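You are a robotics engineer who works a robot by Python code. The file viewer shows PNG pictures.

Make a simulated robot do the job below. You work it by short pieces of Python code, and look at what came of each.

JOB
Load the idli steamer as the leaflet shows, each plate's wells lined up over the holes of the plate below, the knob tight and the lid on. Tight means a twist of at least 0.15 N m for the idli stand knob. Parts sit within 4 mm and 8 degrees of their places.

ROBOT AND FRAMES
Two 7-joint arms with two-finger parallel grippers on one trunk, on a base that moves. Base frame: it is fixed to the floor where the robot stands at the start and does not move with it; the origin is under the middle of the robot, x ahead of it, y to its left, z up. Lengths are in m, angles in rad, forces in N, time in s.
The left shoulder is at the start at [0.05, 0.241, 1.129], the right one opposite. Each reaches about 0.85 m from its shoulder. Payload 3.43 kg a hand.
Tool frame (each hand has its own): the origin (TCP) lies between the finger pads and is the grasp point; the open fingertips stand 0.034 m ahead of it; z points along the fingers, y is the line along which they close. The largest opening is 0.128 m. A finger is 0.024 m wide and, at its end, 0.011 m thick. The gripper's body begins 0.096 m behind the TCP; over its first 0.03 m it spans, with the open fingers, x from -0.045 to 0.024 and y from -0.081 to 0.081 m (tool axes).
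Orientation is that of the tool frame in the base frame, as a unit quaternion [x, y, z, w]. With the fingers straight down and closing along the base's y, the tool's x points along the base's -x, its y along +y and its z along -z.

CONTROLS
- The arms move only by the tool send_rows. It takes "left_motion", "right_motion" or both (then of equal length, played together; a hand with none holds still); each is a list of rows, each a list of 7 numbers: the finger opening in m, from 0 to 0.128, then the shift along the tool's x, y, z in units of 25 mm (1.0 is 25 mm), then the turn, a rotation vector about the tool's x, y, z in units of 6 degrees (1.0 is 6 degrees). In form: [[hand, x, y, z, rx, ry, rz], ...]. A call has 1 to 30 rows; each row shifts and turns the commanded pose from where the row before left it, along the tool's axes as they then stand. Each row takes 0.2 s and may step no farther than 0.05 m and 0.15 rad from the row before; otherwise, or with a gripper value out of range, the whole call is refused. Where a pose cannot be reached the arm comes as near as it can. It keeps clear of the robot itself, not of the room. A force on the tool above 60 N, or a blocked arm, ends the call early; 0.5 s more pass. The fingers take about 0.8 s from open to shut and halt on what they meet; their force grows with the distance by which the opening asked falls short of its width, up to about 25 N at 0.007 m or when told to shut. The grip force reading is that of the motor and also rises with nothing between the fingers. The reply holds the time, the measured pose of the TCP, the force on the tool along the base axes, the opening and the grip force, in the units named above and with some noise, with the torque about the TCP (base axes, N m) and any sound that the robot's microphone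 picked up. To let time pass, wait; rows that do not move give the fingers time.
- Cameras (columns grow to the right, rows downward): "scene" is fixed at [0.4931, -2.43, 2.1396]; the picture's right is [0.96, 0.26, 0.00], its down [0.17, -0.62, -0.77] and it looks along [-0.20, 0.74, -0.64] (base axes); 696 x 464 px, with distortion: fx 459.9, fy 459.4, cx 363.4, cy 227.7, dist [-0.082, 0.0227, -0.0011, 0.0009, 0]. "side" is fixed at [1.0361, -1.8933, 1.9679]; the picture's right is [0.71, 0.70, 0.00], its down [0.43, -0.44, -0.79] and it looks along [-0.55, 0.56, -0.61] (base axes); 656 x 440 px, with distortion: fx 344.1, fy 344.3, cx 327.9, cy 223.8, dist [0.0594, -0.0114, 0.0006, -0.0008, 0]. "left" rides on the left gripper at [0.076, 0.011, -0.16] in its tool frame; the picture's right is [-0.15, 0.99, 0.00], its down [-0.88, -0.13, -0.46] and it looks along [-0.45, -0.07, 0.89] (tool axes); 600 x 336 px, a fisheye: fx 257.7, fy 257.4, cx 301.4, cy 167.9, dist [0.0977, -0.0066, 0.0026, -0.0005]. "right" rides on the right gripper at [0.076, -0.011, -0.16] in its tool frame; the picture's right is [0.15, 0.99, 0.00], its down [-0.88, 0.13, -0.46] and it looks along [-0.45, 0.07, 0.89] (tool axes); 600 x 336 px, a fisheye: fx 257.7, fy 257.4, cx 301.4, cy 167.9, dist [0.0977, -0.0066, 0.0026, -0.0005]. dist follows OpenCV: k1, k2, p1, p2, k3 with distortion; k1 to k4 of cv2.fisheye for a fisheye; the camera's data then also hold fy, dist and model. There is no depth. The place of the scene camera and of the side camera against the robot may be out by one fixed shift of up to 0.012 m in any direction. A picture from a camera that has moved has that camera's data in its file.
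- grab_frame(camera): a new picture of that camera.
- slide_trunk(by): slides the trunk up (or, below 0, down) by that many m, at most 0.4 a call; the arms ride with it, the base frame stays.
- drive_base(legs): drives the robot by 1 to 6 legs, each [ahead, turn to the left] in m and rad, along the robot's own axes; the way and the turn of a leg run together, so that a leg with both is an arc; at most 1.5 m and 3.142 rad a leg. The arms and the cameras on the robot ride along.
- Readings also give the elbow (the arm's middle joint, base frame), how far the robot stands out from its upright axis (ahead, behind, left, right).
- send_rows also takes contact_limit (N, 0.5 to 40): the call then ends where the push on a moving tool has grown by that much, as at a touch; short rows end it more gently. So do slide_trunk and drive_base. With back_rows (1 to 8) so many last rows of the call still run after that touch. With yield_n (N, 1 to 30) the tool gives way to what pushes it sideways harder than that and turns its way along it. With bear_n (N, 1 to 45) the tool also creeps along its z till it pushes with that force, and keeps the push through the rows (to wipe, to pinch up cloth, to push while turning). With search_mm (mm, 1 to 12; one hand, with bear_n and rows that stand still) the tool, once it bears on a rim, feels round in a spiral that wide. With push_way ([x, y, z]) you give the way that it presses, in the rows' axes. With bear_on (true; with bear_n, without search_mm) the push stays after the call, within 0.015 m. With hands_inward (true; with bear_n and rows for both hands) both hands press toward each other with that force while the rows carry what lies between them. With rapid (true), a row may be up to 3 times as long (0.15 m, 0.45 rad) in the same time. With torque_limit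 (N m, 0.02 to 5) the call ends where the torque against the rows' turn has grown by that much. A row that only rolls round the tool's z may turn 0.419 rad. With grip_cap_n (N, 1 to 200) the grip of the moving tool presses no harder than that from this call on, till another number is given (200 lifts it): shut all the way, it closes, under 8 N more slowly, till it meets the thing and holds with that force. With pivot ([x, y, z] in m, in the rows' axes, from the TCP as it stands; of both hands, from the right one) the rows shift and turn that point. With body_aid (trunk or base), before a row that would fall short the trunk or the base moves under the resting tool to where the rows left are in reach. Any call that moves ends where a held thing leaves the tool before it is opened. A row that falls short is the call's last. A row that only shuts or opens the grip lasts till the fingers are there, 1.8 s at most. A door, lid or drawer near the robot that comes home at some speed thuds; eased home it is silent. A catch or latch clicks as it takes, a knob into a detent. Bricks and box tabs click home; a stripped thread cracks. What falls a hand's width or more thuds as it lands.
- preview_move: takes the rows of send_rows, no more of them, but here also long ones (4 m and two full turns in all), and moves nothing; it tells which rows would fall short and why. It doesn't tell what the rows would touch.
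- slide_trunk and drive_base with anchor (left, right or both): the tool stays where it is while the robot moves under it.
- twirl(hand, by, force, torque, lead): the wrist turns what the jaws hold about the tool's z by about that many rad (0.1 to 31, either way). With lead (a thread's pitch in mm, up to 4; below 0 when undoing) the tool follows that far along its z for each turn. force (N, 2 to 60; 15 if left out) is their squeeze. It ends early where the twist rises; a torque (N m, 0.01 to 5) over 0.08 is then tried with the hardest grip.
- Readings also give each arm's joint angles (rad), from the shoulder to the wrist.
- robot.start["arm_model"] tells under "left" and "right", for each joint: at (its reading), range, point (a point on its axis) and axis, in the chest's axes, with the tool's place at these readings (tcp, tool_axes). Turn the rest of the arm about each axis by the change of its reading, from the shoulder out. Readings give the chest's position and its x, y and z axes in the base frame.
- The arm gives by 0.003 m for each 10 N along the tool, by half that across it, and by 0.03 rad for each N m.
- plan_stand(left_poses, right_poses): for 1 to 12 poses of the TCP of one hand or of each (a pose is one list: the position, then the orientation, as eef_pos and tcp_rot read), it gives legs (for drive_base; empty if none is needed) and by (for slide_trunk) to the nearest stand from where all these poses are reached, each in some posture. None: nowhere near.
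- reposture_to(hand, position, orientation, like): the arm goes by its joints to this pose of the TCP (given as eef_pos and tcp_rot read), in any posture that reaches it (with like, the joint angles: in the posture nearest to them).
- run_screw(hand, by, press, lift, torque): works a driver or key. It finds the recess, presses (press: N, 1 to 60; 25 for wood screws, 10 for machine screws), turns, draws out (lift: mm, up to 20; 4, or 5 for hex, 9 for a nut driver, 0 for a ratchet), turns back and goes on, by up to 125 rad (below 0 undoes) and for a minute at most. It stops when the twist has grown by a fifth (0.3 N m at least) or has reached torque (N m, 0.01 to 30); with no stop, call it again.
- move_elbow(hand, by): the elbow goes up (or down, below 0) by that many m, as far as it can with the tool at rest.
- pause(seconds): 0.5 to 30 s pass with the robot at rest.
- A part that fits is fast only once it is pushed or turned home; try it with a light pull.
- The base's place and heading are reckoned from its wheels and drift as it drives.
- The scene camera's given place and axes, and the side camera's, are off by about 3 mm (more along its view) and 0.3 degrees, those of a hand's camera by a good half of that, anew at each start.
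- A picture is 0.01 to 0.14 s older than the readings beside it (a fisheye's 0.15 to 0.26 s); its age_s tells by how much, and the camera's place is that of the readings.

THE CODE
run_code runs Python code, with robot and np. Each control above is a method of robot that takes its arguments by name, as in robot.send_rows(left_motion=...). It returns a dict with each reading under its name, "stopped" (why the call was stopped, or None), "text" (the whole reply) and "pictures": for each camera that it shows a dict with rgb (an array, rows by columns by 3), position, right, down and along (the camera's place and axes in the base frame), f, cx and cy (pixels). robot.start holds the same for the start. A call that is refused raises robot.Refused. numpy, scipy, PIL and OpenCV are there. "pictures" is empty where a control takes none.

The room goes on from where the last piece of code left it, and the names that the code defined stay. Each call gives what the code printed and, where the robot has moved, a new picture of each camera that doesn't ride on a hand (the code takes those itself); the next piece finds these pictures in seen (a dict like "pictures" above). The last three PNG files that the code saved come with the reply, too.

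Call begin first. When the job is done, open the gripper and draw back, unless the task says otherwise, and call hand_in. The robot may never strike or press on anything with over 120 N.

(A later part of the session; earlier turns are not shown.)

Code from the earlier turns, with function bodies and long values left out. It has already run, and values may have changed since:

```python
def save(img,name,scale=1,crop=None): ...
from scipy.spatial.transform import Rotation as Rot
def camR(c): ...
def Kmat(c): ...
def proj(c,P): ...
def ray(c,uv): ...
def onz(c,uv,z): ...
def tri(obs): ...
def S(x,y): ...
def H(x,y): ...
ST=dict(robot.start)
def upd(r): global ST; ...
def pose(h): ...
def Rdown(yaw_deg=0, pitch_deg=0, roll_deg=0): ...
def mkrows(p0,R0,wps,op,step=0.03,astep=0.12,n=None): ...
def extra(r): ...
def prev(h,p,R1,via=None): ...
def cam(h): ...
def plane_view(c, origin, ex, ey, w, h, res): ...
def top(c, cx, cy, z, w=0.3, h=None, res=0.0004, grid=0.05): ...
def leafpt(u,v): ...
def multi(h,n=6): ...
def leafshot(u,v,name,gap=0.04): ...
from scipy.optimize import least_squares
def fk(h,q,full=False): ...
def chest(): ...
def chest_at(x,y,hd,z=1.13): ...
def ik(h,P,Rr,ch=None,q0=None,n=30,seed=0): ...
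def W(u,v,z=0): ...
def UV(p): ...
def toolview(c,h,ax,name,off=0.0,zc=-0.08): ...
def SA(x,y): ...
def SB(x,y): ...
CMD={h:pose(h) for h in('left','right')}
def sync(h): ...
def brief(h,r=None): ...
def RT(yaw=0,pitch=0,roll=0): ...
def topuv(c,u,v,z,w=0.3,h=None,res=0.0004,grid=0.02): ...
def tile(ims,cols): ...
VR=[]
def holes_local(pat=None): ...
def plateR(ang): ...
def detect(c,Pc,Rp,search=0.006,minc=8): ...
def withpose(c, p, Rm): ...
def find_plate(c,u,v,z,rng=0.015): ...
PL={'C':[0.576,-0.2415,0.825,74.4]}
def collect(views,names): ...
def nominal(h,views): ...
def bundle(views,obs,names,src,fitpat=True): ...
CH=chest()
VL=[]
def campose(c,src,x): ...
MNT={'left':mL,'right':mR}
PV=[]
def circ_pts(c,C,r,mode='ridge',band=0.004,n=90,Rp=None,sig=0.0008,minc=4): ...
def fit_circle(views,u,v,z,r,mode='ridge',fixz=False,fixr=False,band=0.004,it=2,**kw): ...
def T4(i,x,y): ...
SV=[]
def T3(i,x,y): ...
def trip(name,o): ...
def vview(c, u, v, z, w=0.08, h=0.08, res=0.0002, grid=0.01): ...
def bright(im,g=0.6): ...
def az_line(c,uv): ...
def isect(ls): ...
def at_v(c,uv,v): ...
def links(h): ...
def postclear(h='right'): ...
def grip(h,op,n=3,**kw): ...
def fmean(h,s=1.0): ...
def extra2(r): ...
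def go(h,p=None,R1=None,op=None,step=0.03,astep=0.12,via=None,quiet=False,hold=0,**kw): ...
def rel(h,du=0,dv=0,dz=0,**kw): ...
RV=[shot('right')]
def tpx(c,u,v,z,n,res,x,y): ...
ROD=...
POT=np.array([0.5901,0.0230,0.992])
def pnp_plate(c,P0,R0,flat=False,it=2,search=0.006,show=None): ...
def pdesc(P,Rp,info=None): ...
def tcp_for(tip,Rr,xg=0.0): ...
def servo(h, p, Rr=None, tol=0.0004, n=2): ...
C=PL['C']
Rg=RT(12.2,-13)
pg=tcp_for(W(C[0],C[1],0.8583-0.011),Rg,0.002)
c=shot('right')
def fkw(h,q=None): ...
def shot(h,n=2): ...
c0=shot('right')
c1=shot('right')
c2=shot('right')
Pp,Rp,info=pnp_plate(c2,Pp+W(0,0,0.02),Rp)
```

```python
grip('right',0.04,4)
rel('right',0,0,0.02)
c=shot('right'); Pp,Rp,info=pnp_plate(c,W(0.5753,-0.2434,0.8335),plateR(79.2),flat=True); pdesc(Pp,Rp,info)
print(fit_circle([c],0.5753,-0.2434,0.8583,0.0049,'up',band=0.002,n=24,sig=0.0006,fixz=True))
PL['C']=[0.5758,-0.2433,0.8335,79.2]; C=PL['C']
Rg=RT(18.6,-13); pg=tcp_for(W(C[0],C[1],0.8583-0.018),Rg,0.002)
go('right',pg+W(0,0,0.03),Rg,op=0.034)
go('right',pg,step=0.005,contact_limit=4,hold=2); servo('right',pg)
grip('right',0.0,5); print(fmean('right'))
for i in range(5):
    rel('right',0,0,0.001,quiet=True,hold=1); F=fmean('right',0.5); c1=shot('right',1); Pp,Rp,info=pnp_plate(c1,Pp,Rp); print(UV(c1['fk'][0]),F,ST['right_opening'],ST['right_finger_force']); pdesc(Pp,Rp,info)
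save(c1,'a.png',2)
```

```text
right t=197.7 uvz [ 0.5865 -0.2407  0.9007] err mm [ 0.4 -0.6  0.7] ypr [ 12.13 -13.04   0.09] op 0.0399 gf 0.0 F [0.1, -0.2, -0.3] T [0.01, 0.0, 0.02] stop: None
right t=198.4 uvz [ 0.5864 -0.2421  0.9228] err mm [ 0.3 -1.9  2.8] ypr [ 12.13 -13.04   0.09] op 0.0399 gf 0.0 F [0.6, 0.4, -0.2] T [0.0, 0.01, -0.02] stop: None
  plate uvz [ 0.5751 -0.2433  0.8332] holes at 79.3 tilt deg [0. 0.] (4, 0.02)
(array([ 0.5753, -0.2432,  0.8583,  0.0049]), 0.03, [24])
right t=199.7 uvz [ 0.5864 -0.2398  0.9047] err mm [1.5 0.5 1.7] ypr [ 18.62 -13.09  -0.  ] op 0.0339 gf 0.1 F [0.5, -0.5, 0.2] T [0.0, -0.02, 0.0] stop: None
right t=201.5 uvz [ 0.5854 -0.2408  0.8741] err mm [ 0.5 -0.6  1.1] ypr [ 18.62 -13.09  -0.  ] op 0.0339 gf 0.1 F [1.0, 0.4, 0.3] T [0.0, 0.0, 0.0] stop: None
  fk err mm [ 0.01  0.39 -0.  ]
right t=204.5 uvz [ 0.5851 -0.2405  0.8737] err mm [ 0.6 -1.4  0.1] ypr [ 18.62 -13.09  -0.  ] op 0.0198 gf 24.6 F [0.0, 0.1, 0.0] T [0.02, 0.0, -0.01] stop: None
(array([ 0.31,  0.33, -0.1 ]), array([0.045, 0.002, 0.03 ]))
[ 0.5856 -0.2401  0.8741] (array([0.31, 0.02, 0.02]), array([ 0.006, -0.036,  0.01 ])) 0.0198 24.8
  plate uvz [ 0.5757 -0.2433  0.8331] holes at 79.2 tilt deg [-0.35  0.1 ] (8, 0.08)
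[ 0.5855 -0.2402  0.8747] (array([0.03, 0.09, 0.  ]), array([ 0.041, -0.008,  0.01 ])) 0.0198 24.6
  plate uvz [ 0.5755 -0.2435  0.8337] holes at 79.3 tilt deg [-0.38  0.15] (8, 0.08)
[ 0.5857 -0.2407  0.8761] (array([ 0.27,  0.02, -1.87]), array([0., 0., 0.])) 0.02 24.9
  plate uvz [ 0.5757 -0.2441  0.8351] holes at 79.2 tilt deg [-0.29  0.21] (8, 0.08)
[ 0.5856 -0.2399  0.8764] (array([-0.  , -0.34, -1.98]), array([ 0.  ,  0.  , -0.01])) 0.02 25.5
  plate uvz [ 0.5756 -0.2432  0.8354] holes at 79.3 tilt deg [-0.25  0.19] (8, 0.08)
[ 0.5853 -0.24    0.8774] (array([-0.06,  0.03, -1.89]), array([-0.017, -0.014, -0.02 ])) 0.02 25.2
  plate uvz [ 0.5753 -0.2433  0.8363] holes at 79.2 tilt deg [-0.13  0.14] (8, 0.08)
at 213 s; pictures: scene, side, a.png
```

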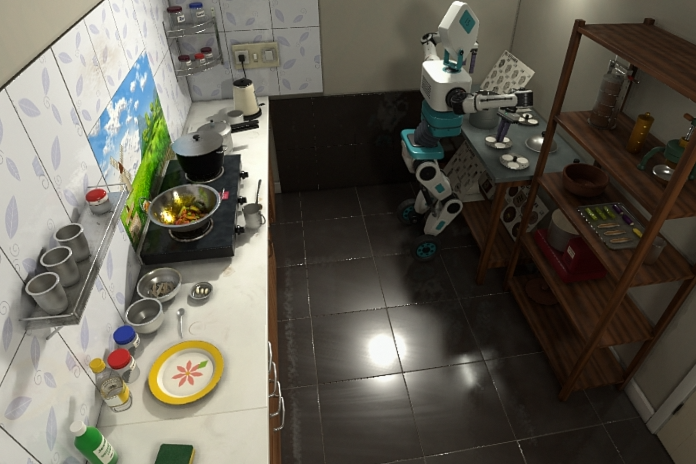

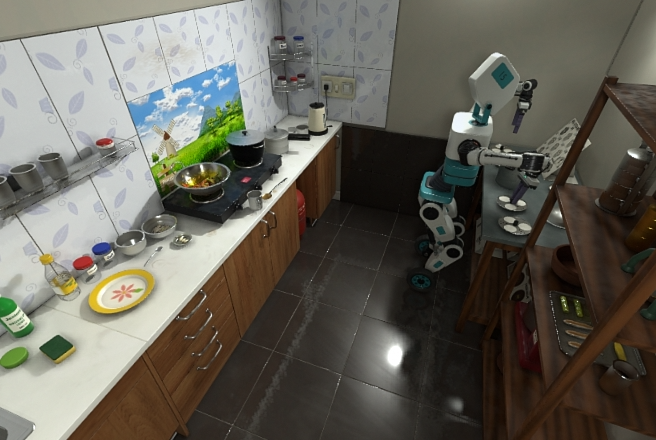

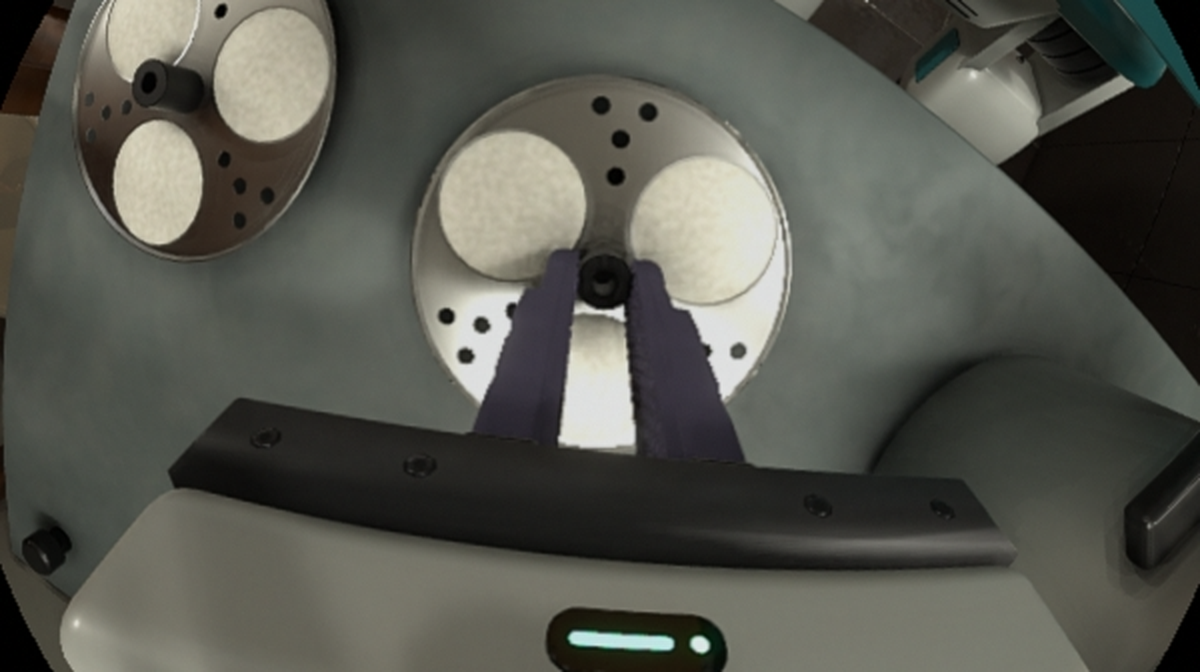

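```python
def inhand(c,Pp,Rp):
    p,Rr=c['fk']; return Rr.inv().apply(Pp-p),Rr.inv()*Rp
def track(h,IH,n=1,verbose=True):
    c=shot(h,n); p,Rr=c['fk']; Pp,Rp,info=pnp_plate(c,p+Rr.apply(IH[0]),Rr*IH[1]); new=inhand(c,Pp,Rp)
    if verbose: pdesc(Pp,Rp,info); print('     in hand',new[0]*1000,'moved mm',np.round((new[0]-IH[0])*1000,2),'deg',np.round(np.degrees((new[1]*IH[1].inv()).as_rotvec()),2),'op',ST[h+'_opening'])
    return c,Pp,Rp,new
IH=inhand(c1,Pp,Rp)
upd(robot.pause(seconds=10)); track('right',IH)
rel('right',0,0,0.005,step=0.005); track('right',IH)
rel('right',0.01,0,0,step=0.01);rel('right',-0.01,0.01,0,step=0.01);rel('right',0,-0.01,0,step=0.01); track('right',IH)
rel('right',0,0,0.01,step=0.005); c,Pp,Rp,IH=track('right',IH)
```

```text
plate uvz [ 0.5753 -0.2433  0.8363] holes at 79.3 tilt deg [-0.15  0.08] (8, 0.07)
     in hand [ 0.9941  0.0845 42.3639] moved mm [0.   0.   0.02] deg [-0.03 -0.04 -0.08] op 0.02
right t=224.5 uvz [ 0.5857 -0.2408  0.8836] err mm [ 1.2 -1.7  0. ] ypr [ 18.62 -13.09  -0.  ] op 0.02 gf 24.8 F [-0.2, -0.8, -1.0] T [0.02, -0.03, 0.01] stop: None
  plate uvz [ 0.5756 -0.2435  0.8407] holes at 79.2 tilt deg [-0.38 -0.02] (8, 0.1)
     in hand [ 0.964   0.0999 42.5253] moved mm [-0.03  0.02  0.18] deg [-0.08 -0.29 -0.11] op 0.02
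right t=225.5 uvz [ 0.5938 -0.2397  0.884 ] err mm [-0.7 -0.6  0.4] ypr [ 18.53 -13.16   0.14] op 0.02 gf 24.8 F [-0.3, 0.4, -1.1] T [0.03, -0.05, -0.02] stop: None
right t=226.2 uvz [ 0.5867 -0.2284  0.8832] err mm [ 2.2  0.7 -0.4] ypr [ 18.6  -13.03  -0.15] op 0.02 gf 24.8 F [-0.4, 0.0, -1.1] T [-0.01, -0.03, -0.01] stop: None
right t=227.0 uvz [ 0.5862 -0.2393  0.8838] err mm [ 1.7 -0.3  0.2] ypr [ 18.6  -13.03  -0.15] op 0.02 gf 25.1 F [0.1, 0.5, -2.8] T [0.0, 0.04, 0.02] stop: None
  plate uvz [ 0.5753 -0.2429  0.8405] holes at 79.4 tilt deg [-0.42 -0.06] (8, 0.1)
     in hand [ 0.9679  0.1035 42.5586] moved mm [-0.02  0.02  0.22] deg [-0.07 -0.36 -0.13] op 0.02
right t=228.4 uvz [ 0.5862 -0.2401  0.8943] err mm [ 1.7 -1.1  0.7] ypr [ 18.62 -13.09  -0.  ] op 0.02 gf 24.7 F [1.3, 0.0, -2.5] T [-0.01, -0.02, 0.02] stop: None
  plate uvz [ 0.576  -0.2431  0.8513] holes at 79.3 tilt deg [-0.61  0.  ] (8, 0.11)
     in hand [ 0.9735  0.121  42.5521] moved mm [-0.02  0.04  0.21] deg [-0.05 -0.46 -0.12] op 0.02
at 229 s; pictures: scene, side
```

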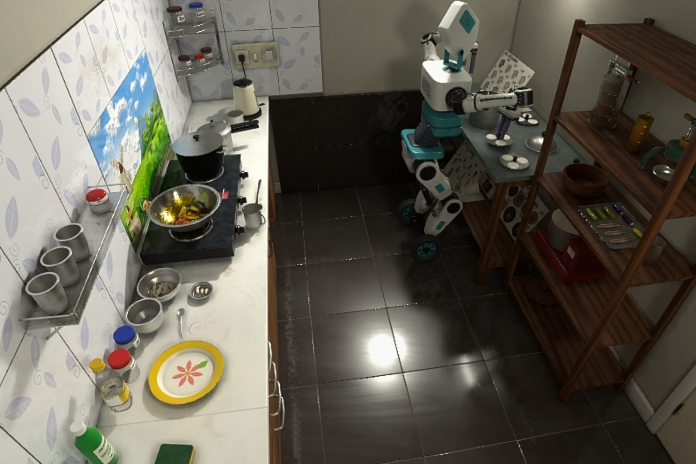

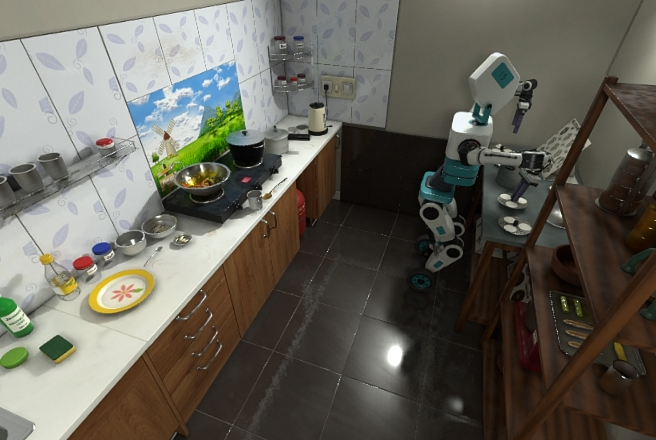

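```python
def tool_for(IH,P,ang):
    Rr=plateR(ang)*IH[1].inv(); return np.asarray(P)-Rr.apply(IH[0]),Rr
def pang(Rp): x=UV(Rp.apply([1,0,0])); return np.degrees(np.arctan2(x[1],x[0]))
print(pang(Rp)); A1=30.6
p1,R1=tool_for(IH,W(0.58,-0.22,1.06),55); p2,R2=tool_for(IH,W(ROD[0],ROD[1],1.06),A1)
p0,R0=tool_for(IH,W(0.576,-0.243,0.96),79.3)
prev('right',p2,R2,via=[(p0,R0),(p1,R1)])
prev('left',W(0.60,0.23,1.10),RT(-90,80))
```

```text
79.28649930287486
every row is in reach
every row is in reach
at 229 s; pictures: scene, side
```

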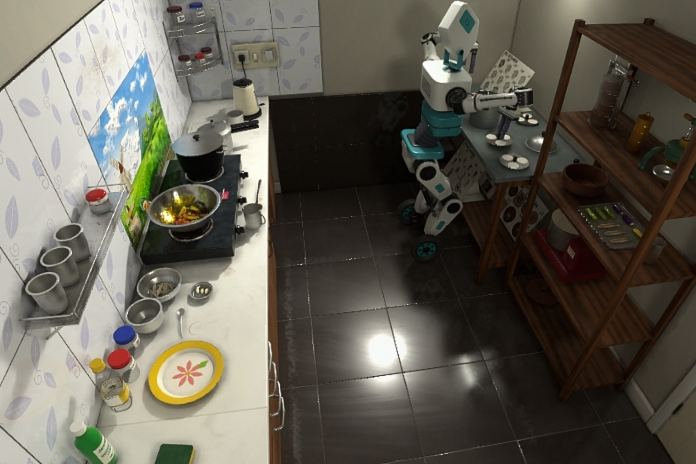

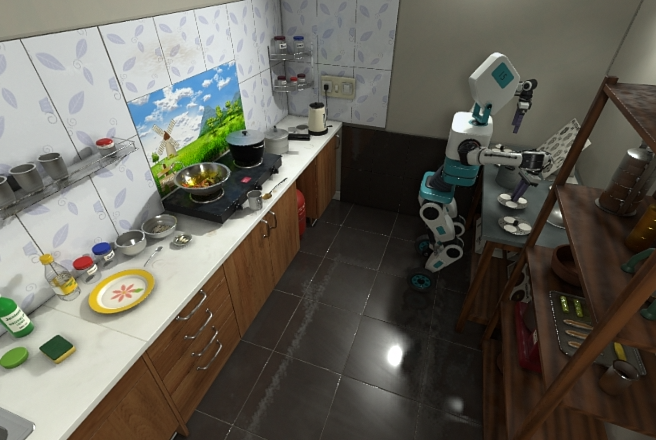

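```python
go('left',W(0.59,0.225,1.075),RT(-90,80),via=[(W(0.58,0.27,1.12),RT(-60,40))]); print(links('left'))
go('right',p0,R0,step=0.012); go('right',p1,R1,step=0.012,astep=0.07); track('right',IH)
go('right',p2,R2,step=0.014,astep=0.07)
c,Pp,Rp,IH=track('right',IH,2); print(ST['right_joint angles'],ST['trunk travel left (down, up)'])
cl=shot('left')
save(c,'a.png',2); save(bright(vview(cl,ROD[0],ROD[1],1.04,0.22,0.14,0.0002)),'b.png')
```

```text
left t=233.2 uvz [0.5889 0.2262 1.0727] err mm [-1.1  1.2 -2.3] ypr [-90.59  79.98   0.87] op 0.1279 gf 0.0 F [-0.2, -1.0, -0.3] T [-0.02, 0.02, 0.0] stop: None
[array([0.2805, 0.1517, 1.1282]), array([0.2887, 0.4605, 1.0946]), array([0.5889, 0.458 , 1.109 ])]
right t=235.3 uvz [ 0.5882 -0.2398  1.0034] err mm [ 1.7 -0.1  2.3] ypr [ 18.7  -13.23   0.31] op 0.02 gf 25.0 F [-0.5, -0.7, -2.0] T [-0.04, -0.03, -0.01] stop: None
right t=237.5 uvz [ 0.5915 -0.2227  1.1036] err mm [ 0.6 -1.4  2.5] ypr [ -5.82 -13.25   0.1 ] op 0.02 gf 25.4 F [0.3, -0.2, -1.4] T [0.01, -0.01, 0.01] stop: None
  plate uvz [ 0.5808 -0.2205  1.0612] holes at 55.3 tilt deg [0.39 1.11] (6, 0.22)
     in hand [ 0.9125  0.6389 42.4579] moved mm [-0.06  0.52 -0.09] deg [1.15 0.51 0.08] op 0.02
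right t=241.9 uvz [0.5997 0.0173 1.1032] err mm [ 1.  -0.4  2.1] ypr [-30.25 -13.45   0.03] op 0.02 gf 25.0 F [-0.7, -0.3, -1.9] T [0.02, 0.0, -0.03] stop: None
  plate uvz [0.5895 0.0222 1.0626] holes at 30.7 tilt deg [-0.09 -1.16] (7, 0.7)
     in hand [ 1.0205  0.0256 41.8843] moved mm [ 0.05 -0.1  -0.67] deg [-1.03  0.53 -0.29] op 0.02
[2.192, -0.077, -1.738, 1.192, 2.454, -1.573, 1.759] [-0.302, 0.099]
at 243 s; pictures: scene, side, a.png, b.png
```

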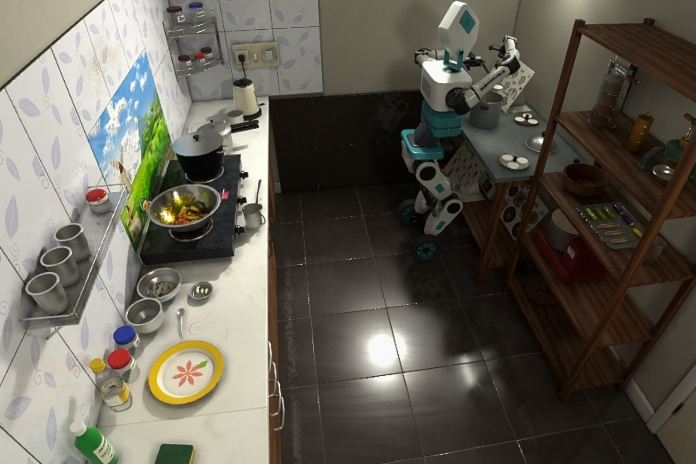

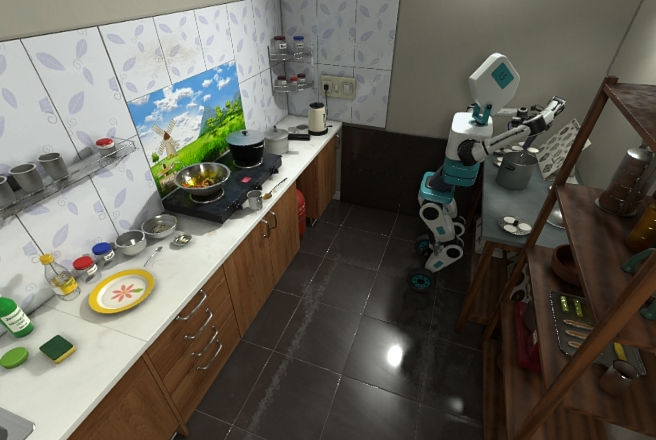

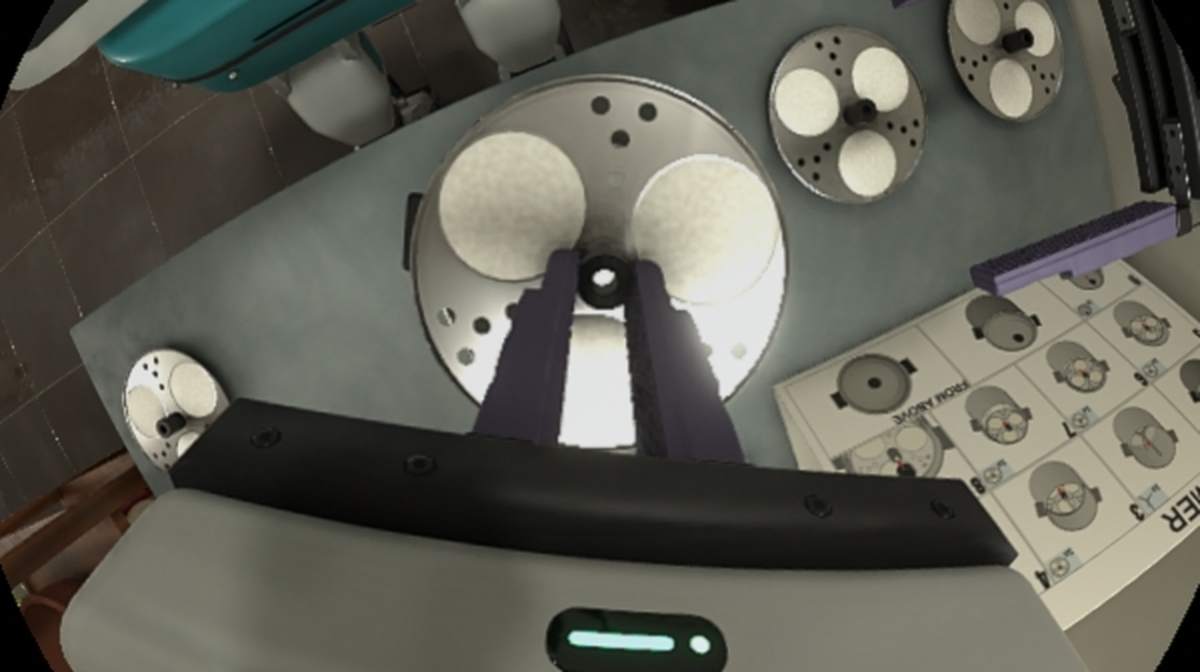

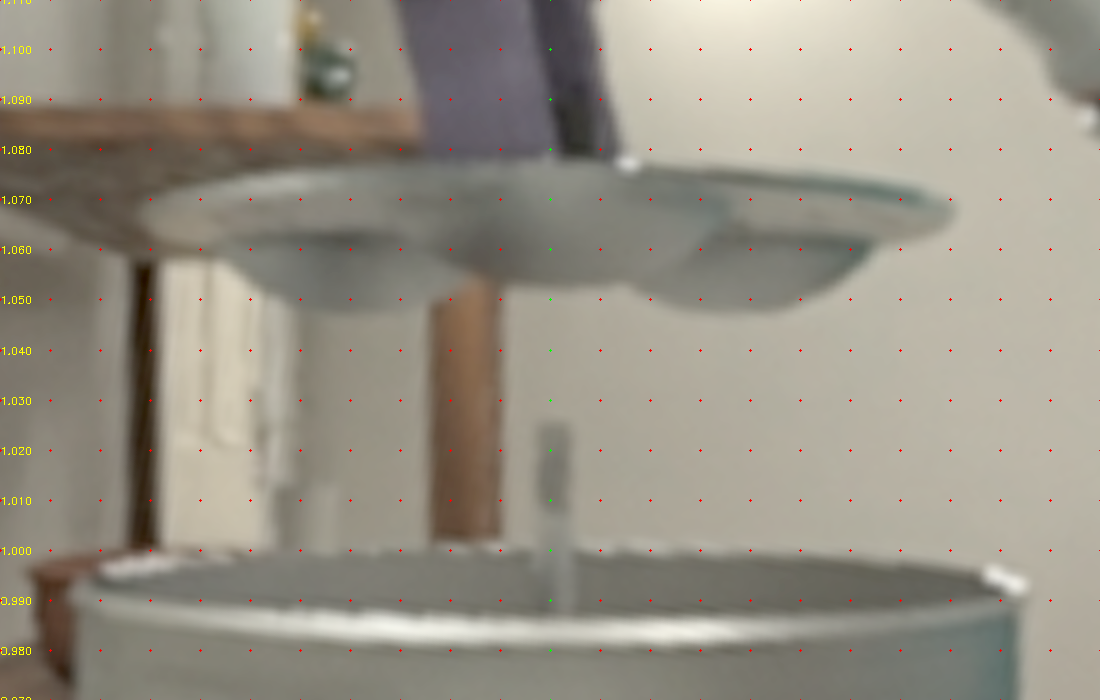

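```python
IH=(np.array([0.00097,0.00012,0.04255]),R2.inv()*plateR(A1))
def plate_now(h,IH): p,Rr=fkw(h); return p+Rr.apply(IH[0]),Rr*IH[1]
rel('right',-0.0007,0.0012,-0.025,step=0.004,contact_limit=2,hold=2)
c=shot('right',3); pdesc(*plate_now('right',IH)); cl=shot('left',3)
pz=UV(plate_now('right',IH)[0])[2]
save(bright(tile([topuv(c,ROD[0],ROD[1],z,0.04,0.04,0.0001,0.005) for z in(ROD[2],pz+0.025)],2)),'a.png'); save(bright(vview(cl,ROD[0],ROD[1],1.02,0.22,0.1,0.0002)),'b.png')
```

```text
right t=244.9 uvz [0.5988 0.0191 1.0782] err mm [0.8 0.1 2.1] ypr [-30.25 -13.57   0.02] op 0.02 gf 24.7 F [-0.3, 0.0, -2.1] T [0.04, -0.01, -0.01] stop: None
  plate uvz [0.5898 0.0244 1.0366] holes at 30.5 tilt deg [-0.04 -0.06] None
at 246 s; pictures: scene, side, a.png, b.png
```

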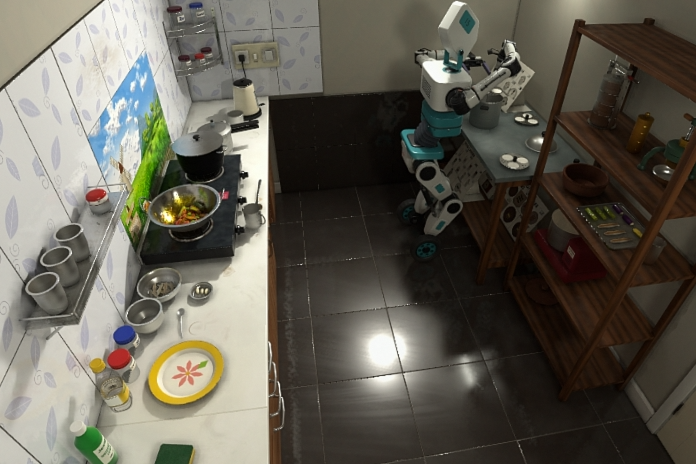

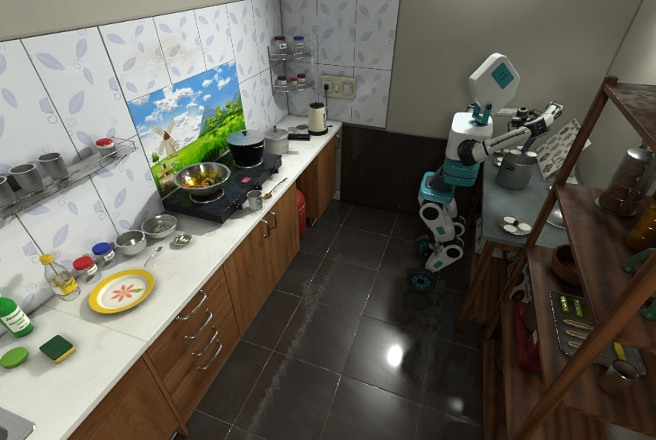

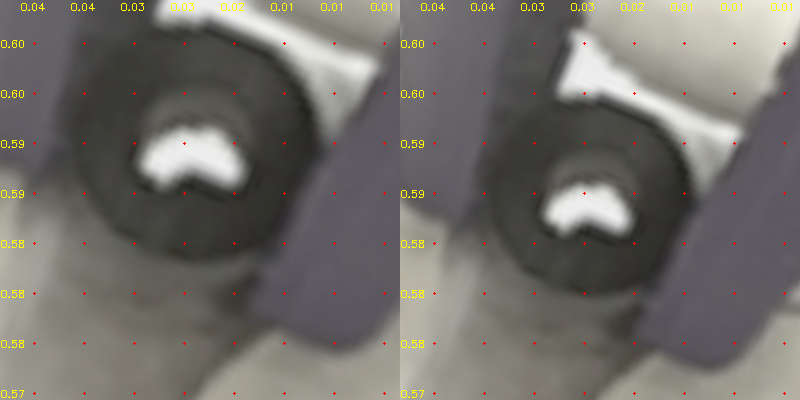

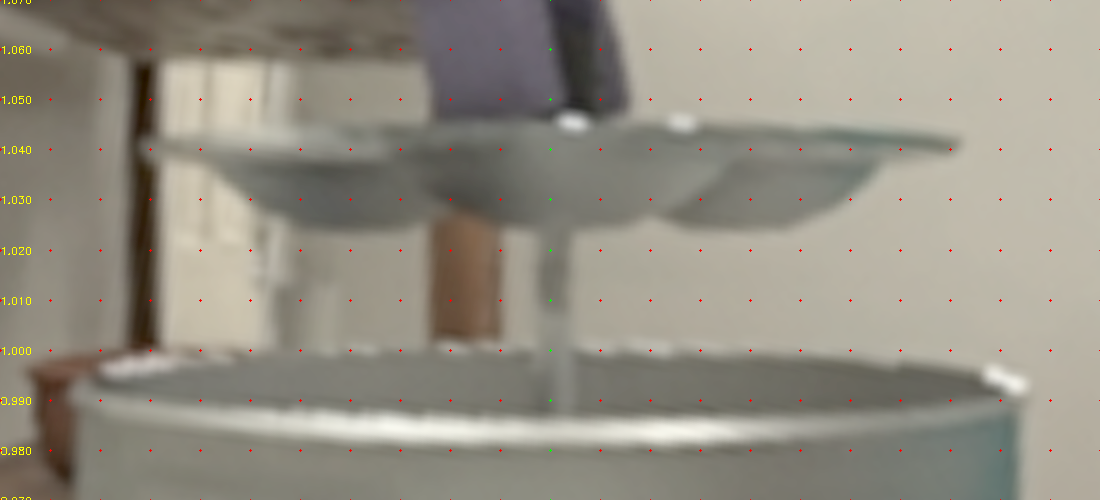

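```python
rel('right',-0.0003,-0.0003,0,quiet=True)
rel('right',0,0,-0.036,step=0.0015,contact_limit=2,hold=0)
print(fmean('right')); pdesc(*plate_now('right',IH))
c=shot('right',3); cl=shot('left',3)
pz=UV(plate_now('right',IH)[0])[2]
save(c,'a.png',2); save(bright(vview(cl,ROD[0],ROD[1],1.02,0.22,0.1,0.0002)),'b.png')
```

```text
right t=251.9 uvz [0.5994 0.0181 1.0408] err mm [ 1.7 -0.5  0.7] ypr [-30.24 -13.57   0.14] op 0.02 gf 24.7 F [0.9, 0.0, -1.5] T [0.0, -0.01, -0.01] stop: None
(array([-0.24,  0.23, -1.79]), array([-0.015,  0.04 ,  0.   ]))
  plate uvz [0.589  0.0235 0.9998] holes at 30.6 tilt deg [ 0.   -0.05] None
at 254 s; pictures: scene, side, a.png, b.png
```

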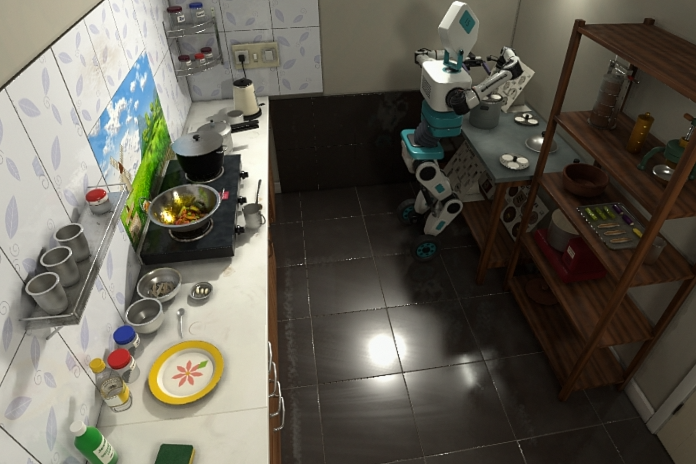

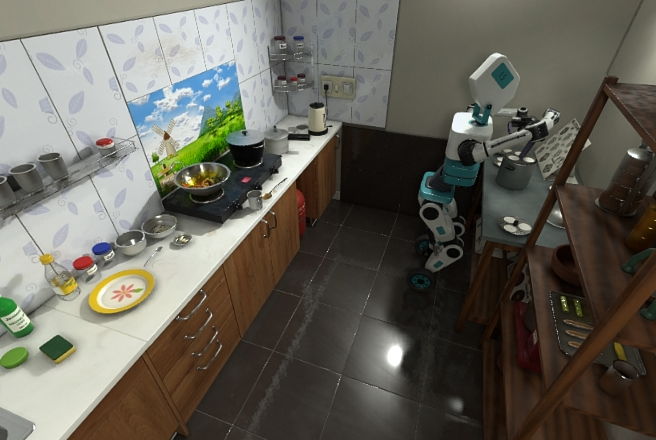

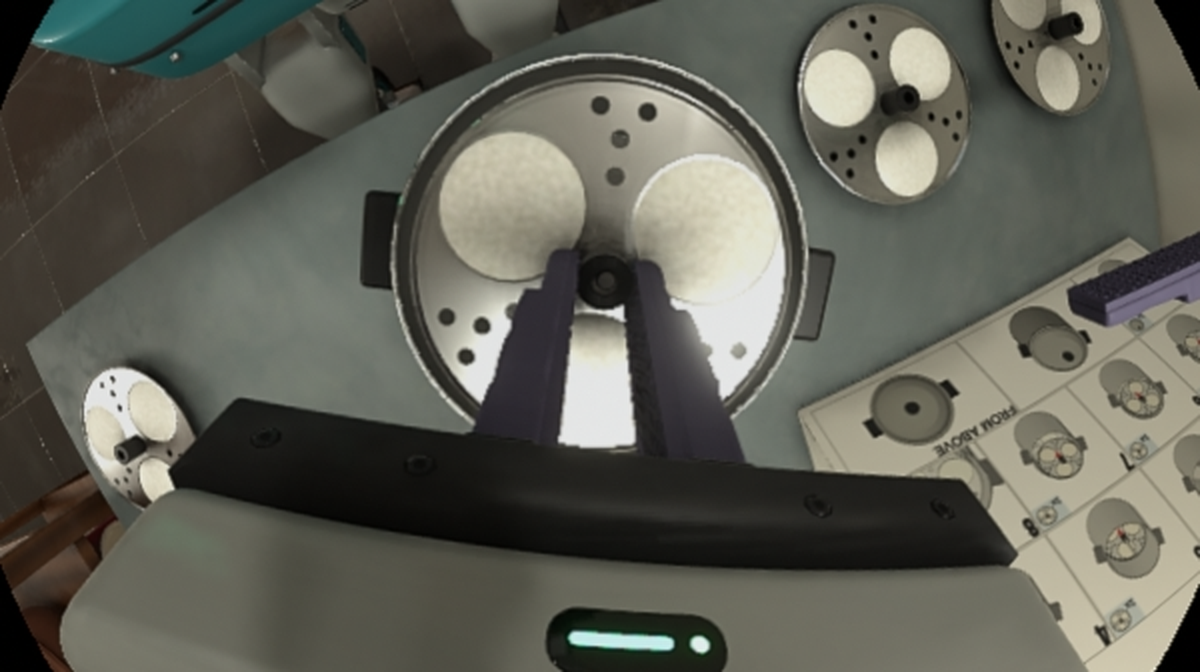

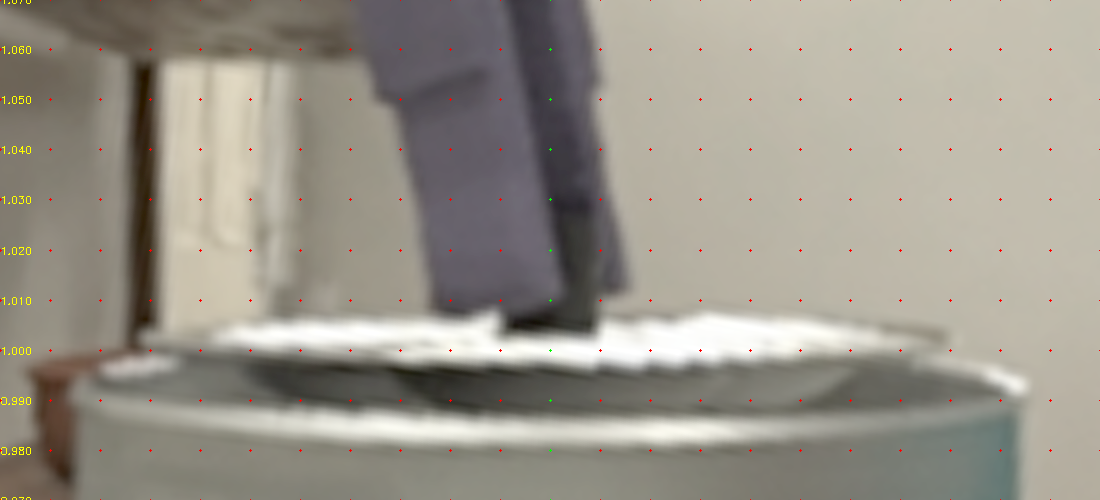

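```python
rel('right',0,0,-0.108,step=0.004,contact_limit=2,hold=0)
print(fmean('right')); pdesc(*plate_now('right',IH))
c=shot('right',3); cl=shot('left',3)
p,Rr=c['fk']; print('rod top in tool',Rr.inv().apply(W(*ROD)-p))
save(c,'a.png',2); save(bright(vview(cl,ROD[0],ROD[1],1.03,0.26,0.14,0.00025)),'b.png')
```

```text
right t=259.8 uvz [0.5996 0.02   0.9325] err mm [1.9 1.3 0.4] ypr [-30.24 -13.46   0.14] op 0.02 gf 25.0 F [0.2, 0.8, -2.5] T [-0.05, -0.04, -0.02] stop: None
(array([ 0.06, -0.07, -1.8 ]), array([ 0.031, -0.003,  0.   ]))
  plate uvz [0.5902 0.025  0.8911] holes at 30.5 tilt deg [-0.11 -0.11] None
rod top in tool [ 0.0318 -0.001  -0.0862]
at 262 s; pictures: scene, side, a.png, b.png
```

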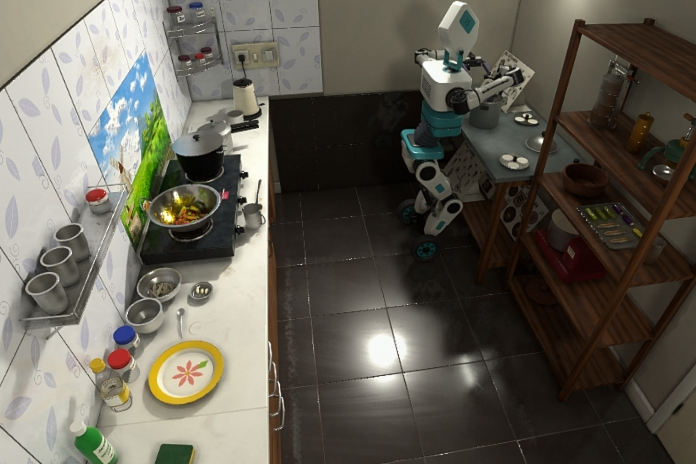

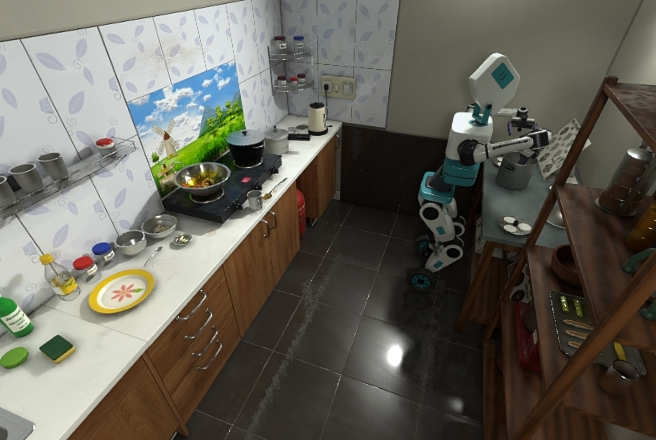

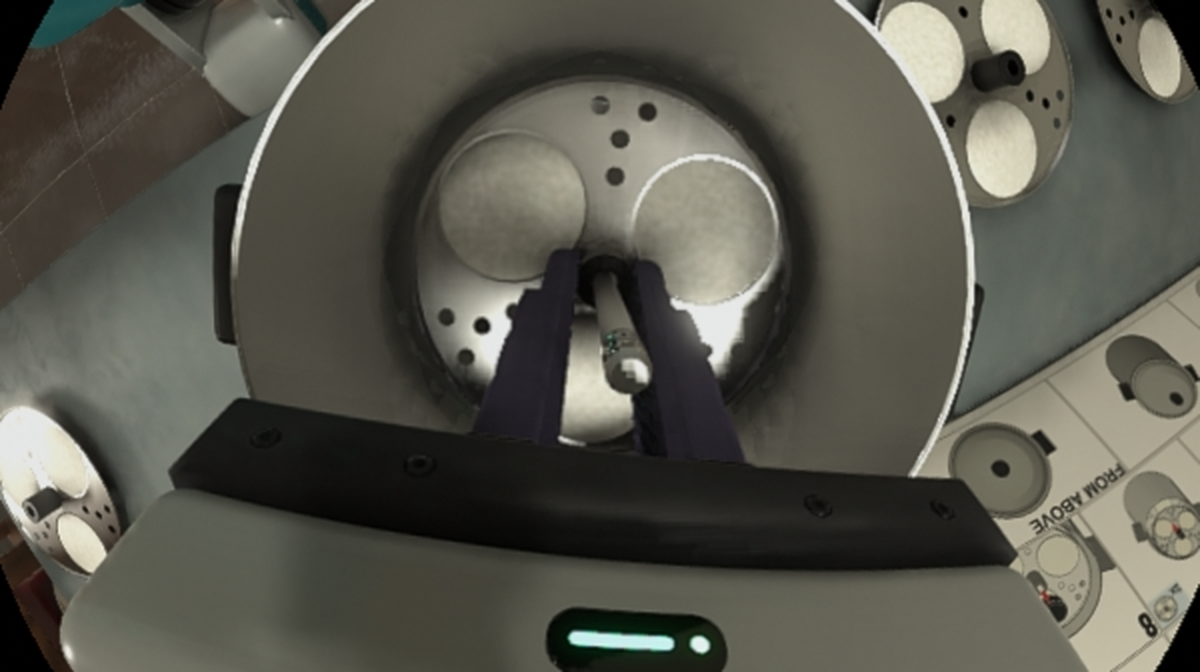

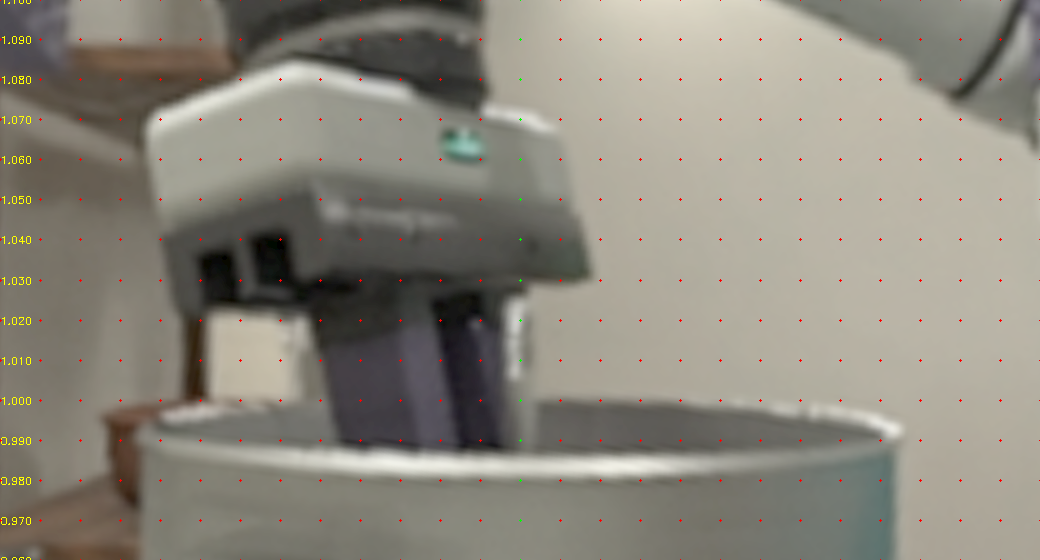

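```python
rel('right',-0.0005,-0.001,0,quiet=True)
rel('right',0,0,-0.042,step=0.0015,contact_limit=2,hold=0)
print(fmean('right')); pdesc(*plate_now('right',IH))
c=shot('right',3); cl=shot('left',3)
p,Rr=c['fk']; print('rod top in tool',Rr.inv().apply(W(*ROD)-p))
save(c,'a.png',2); save(bright(vview(cl,ROD[0],ROD[1],1.03,0.26,0.14,0.00025)),'b.png')
```

```text
> stopped in row 22 (right hand): the force on the tool changed by as much as was asked; the commanded pose now lies on the row's line, as far along as the tool got
right t=267.0 uvz [0.5995 0.0178 0.9027] err mm [2.3 0.2 0.5] ypr [-30.24 -13.57   0.14] op 0.02 gf 24.9 F [-1.1, 0.1, -2.1] T [0.0, 0.01, 0.02] stop: stopped in row 22 (right hand): the force on the tool changed by as much as was asked; the commanded pose now lies on the row's line, as far along as the tool got
(array([-0.08,  0.  , -1.85]), array([ 0.006, -0.058, -0.01 ]))
  plate uvz [0.5898 0.0231 0.8605] holes at 30.5 tilt deg [-0.03 -0.06] None
rod top in tool [ 0.0397  0.0007 -0.1158]
at 269 s; pictures: scene, side, a.png, b.png
```

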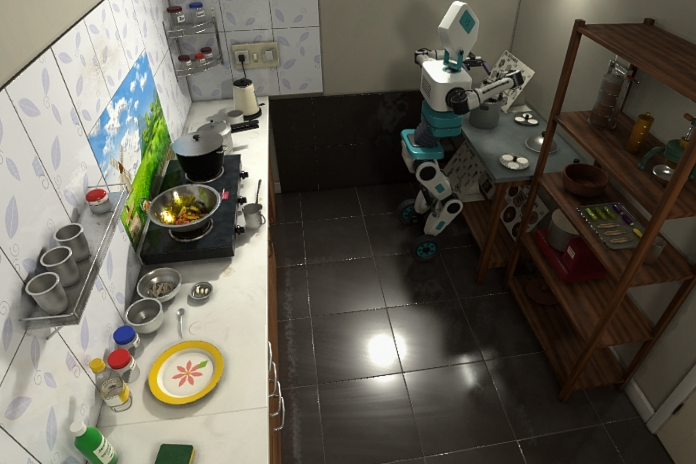

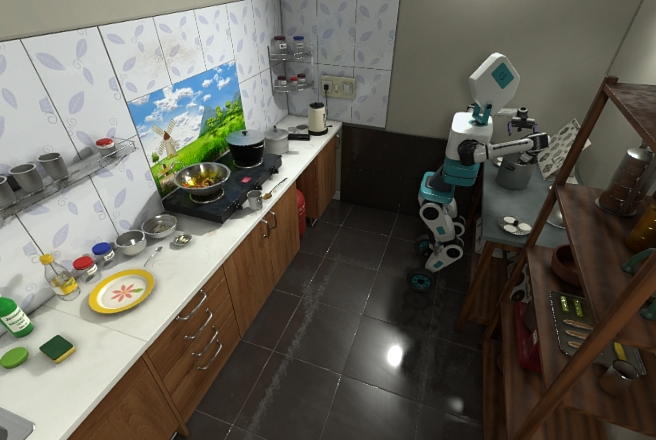

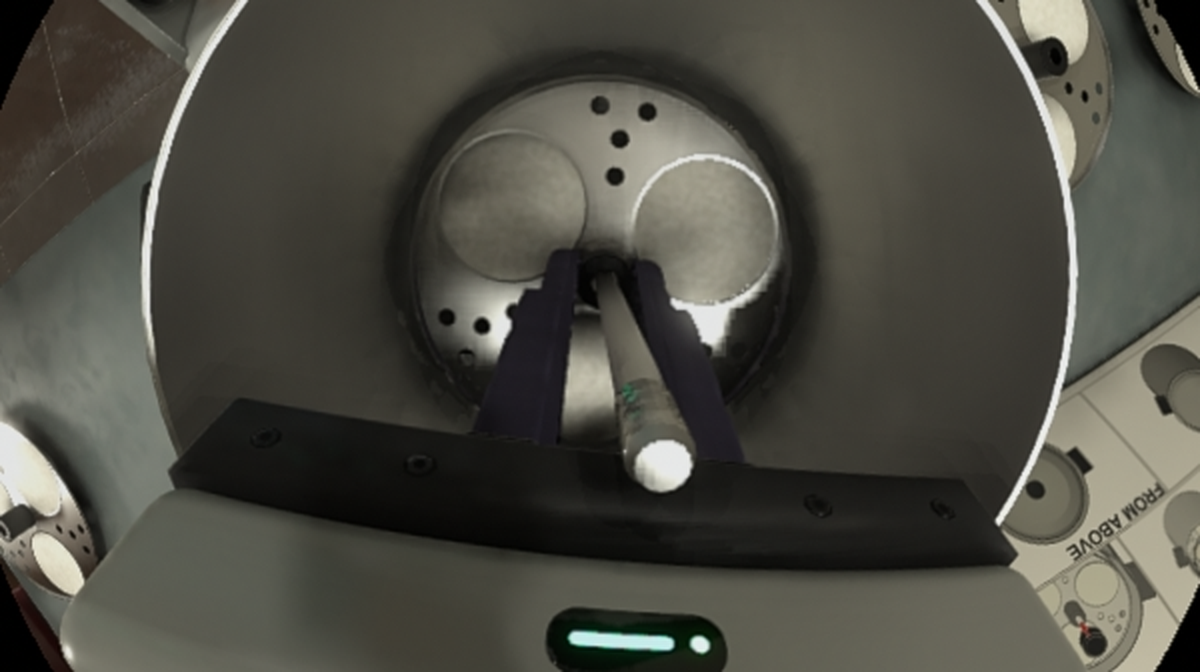

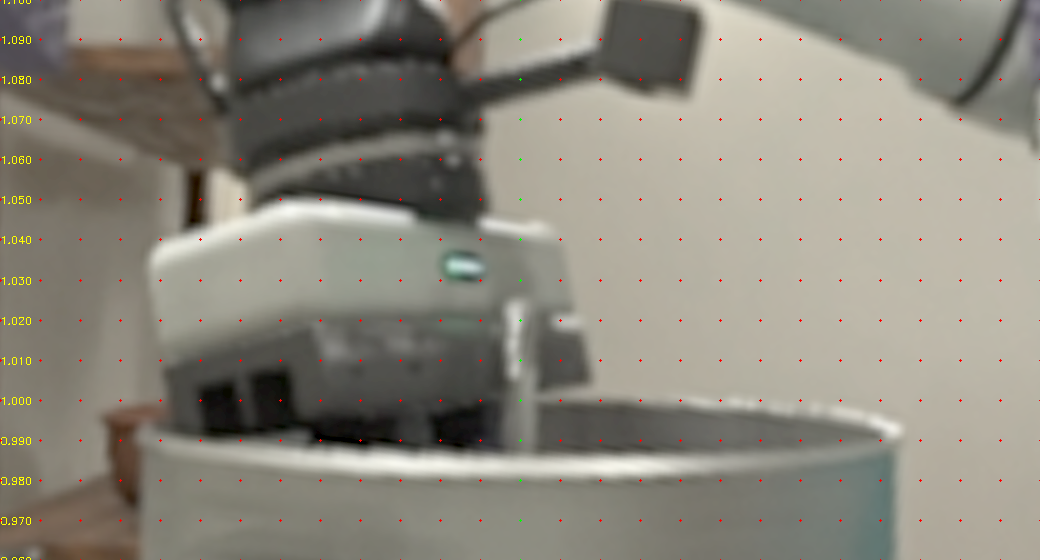

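```python
for i in range(5):
    rel('right',0,0,-0.0005,quiet=True,hold=2); F,T=fmean('right',0.6); print(F,T,UV(plate_now('right',IH)[0]))
    if F[2]>-0.3: break
```

```text
[ 0.28 -0.06 -1.01] [0.   0.   0.02] [0.5898 0.0231 0.8605]
[ 0.24 -0.15  2.86] [-0.013 -0.005  0.04 ] [0.5895 0.0229 0.8608]
at 272 s; pictures: scene, side
```

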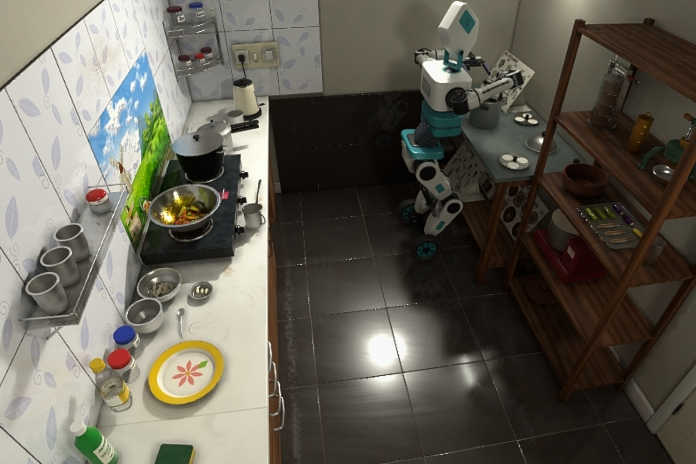

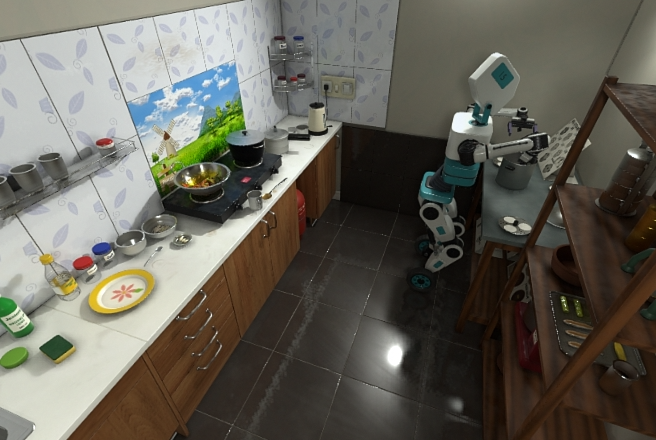

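```python
rel('right',0,0,0.0003,quiet=True)
grip('right',0.03,4)
rel('right',0,0,0.18,step=0.005,contact_limit=3)
def inspect(h,z,ang,yaws=(-30,30),zt=1.08,op=0.10,name='b.png'):
    vs=[];out=[]
    for yaw in yaws:
        go(h,W(POT[0],POT[1],zt),RT(yaw),op=op,quiet=True); c=shot(h,3); vs.append(c)
        r=pnp_plate(c,W(ROD[0],ROD[1],z),plateR(ang)); pdesc(*r); out.append(r); print('   pot',fit_circle([c],*POT,0.0903,fixr=True))
    save(bright(tile([topuv(c,POT[0],POT[1],z,0.2,0.2,0.0004) for c in vs]+[topuv(c,POT[0],POT[1],ROD[2],0.05,0.05,0.0001,0.005) for c in vs],len(vs))),name)
    return vs,out
vs,out=inspect('right',0.8605,A1)
```

```text
right t=273.3 uvz [0.5997 0.0174 0.9017] err mm [ 2.5 -0.2  0.2] ypr [-30.25 -13.45   0.03] op 0.0298 gf 0.1 F [0.5, -0.4, -0.7] T [0.0, 0.06, 0.0] stop: None
right t=281.4 uvz [0.5987 0.0171 1.084 ] err mm [ 1.5 -0.5  2.5] ypr [-30.12 -13.57   0.15] op 0.0298 gf 0.1 F [-0.3, 0.4, 0.5] T [-0.01, -0.03, 0.0] stop: None
  plate uvz [0.589  0.0222 0.86  ] holes at 30.9 tilt deg [ 1.03 -0.64] (8, 0.11)
   pot (array([0.5893, 0.023 , 0.9925, 0.0903]), 0.16, [73])
  plate uvz [0.5897 0.0226 0.8581] holes at 30.9 tilt deg [-0.18 -0.55] (8, 0.07)
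   pot (array([0.5895, 0.0233, 0.9915, 0.0903]), 0.19, [73])
at 286 s; pictures: scene, side, b.png
```

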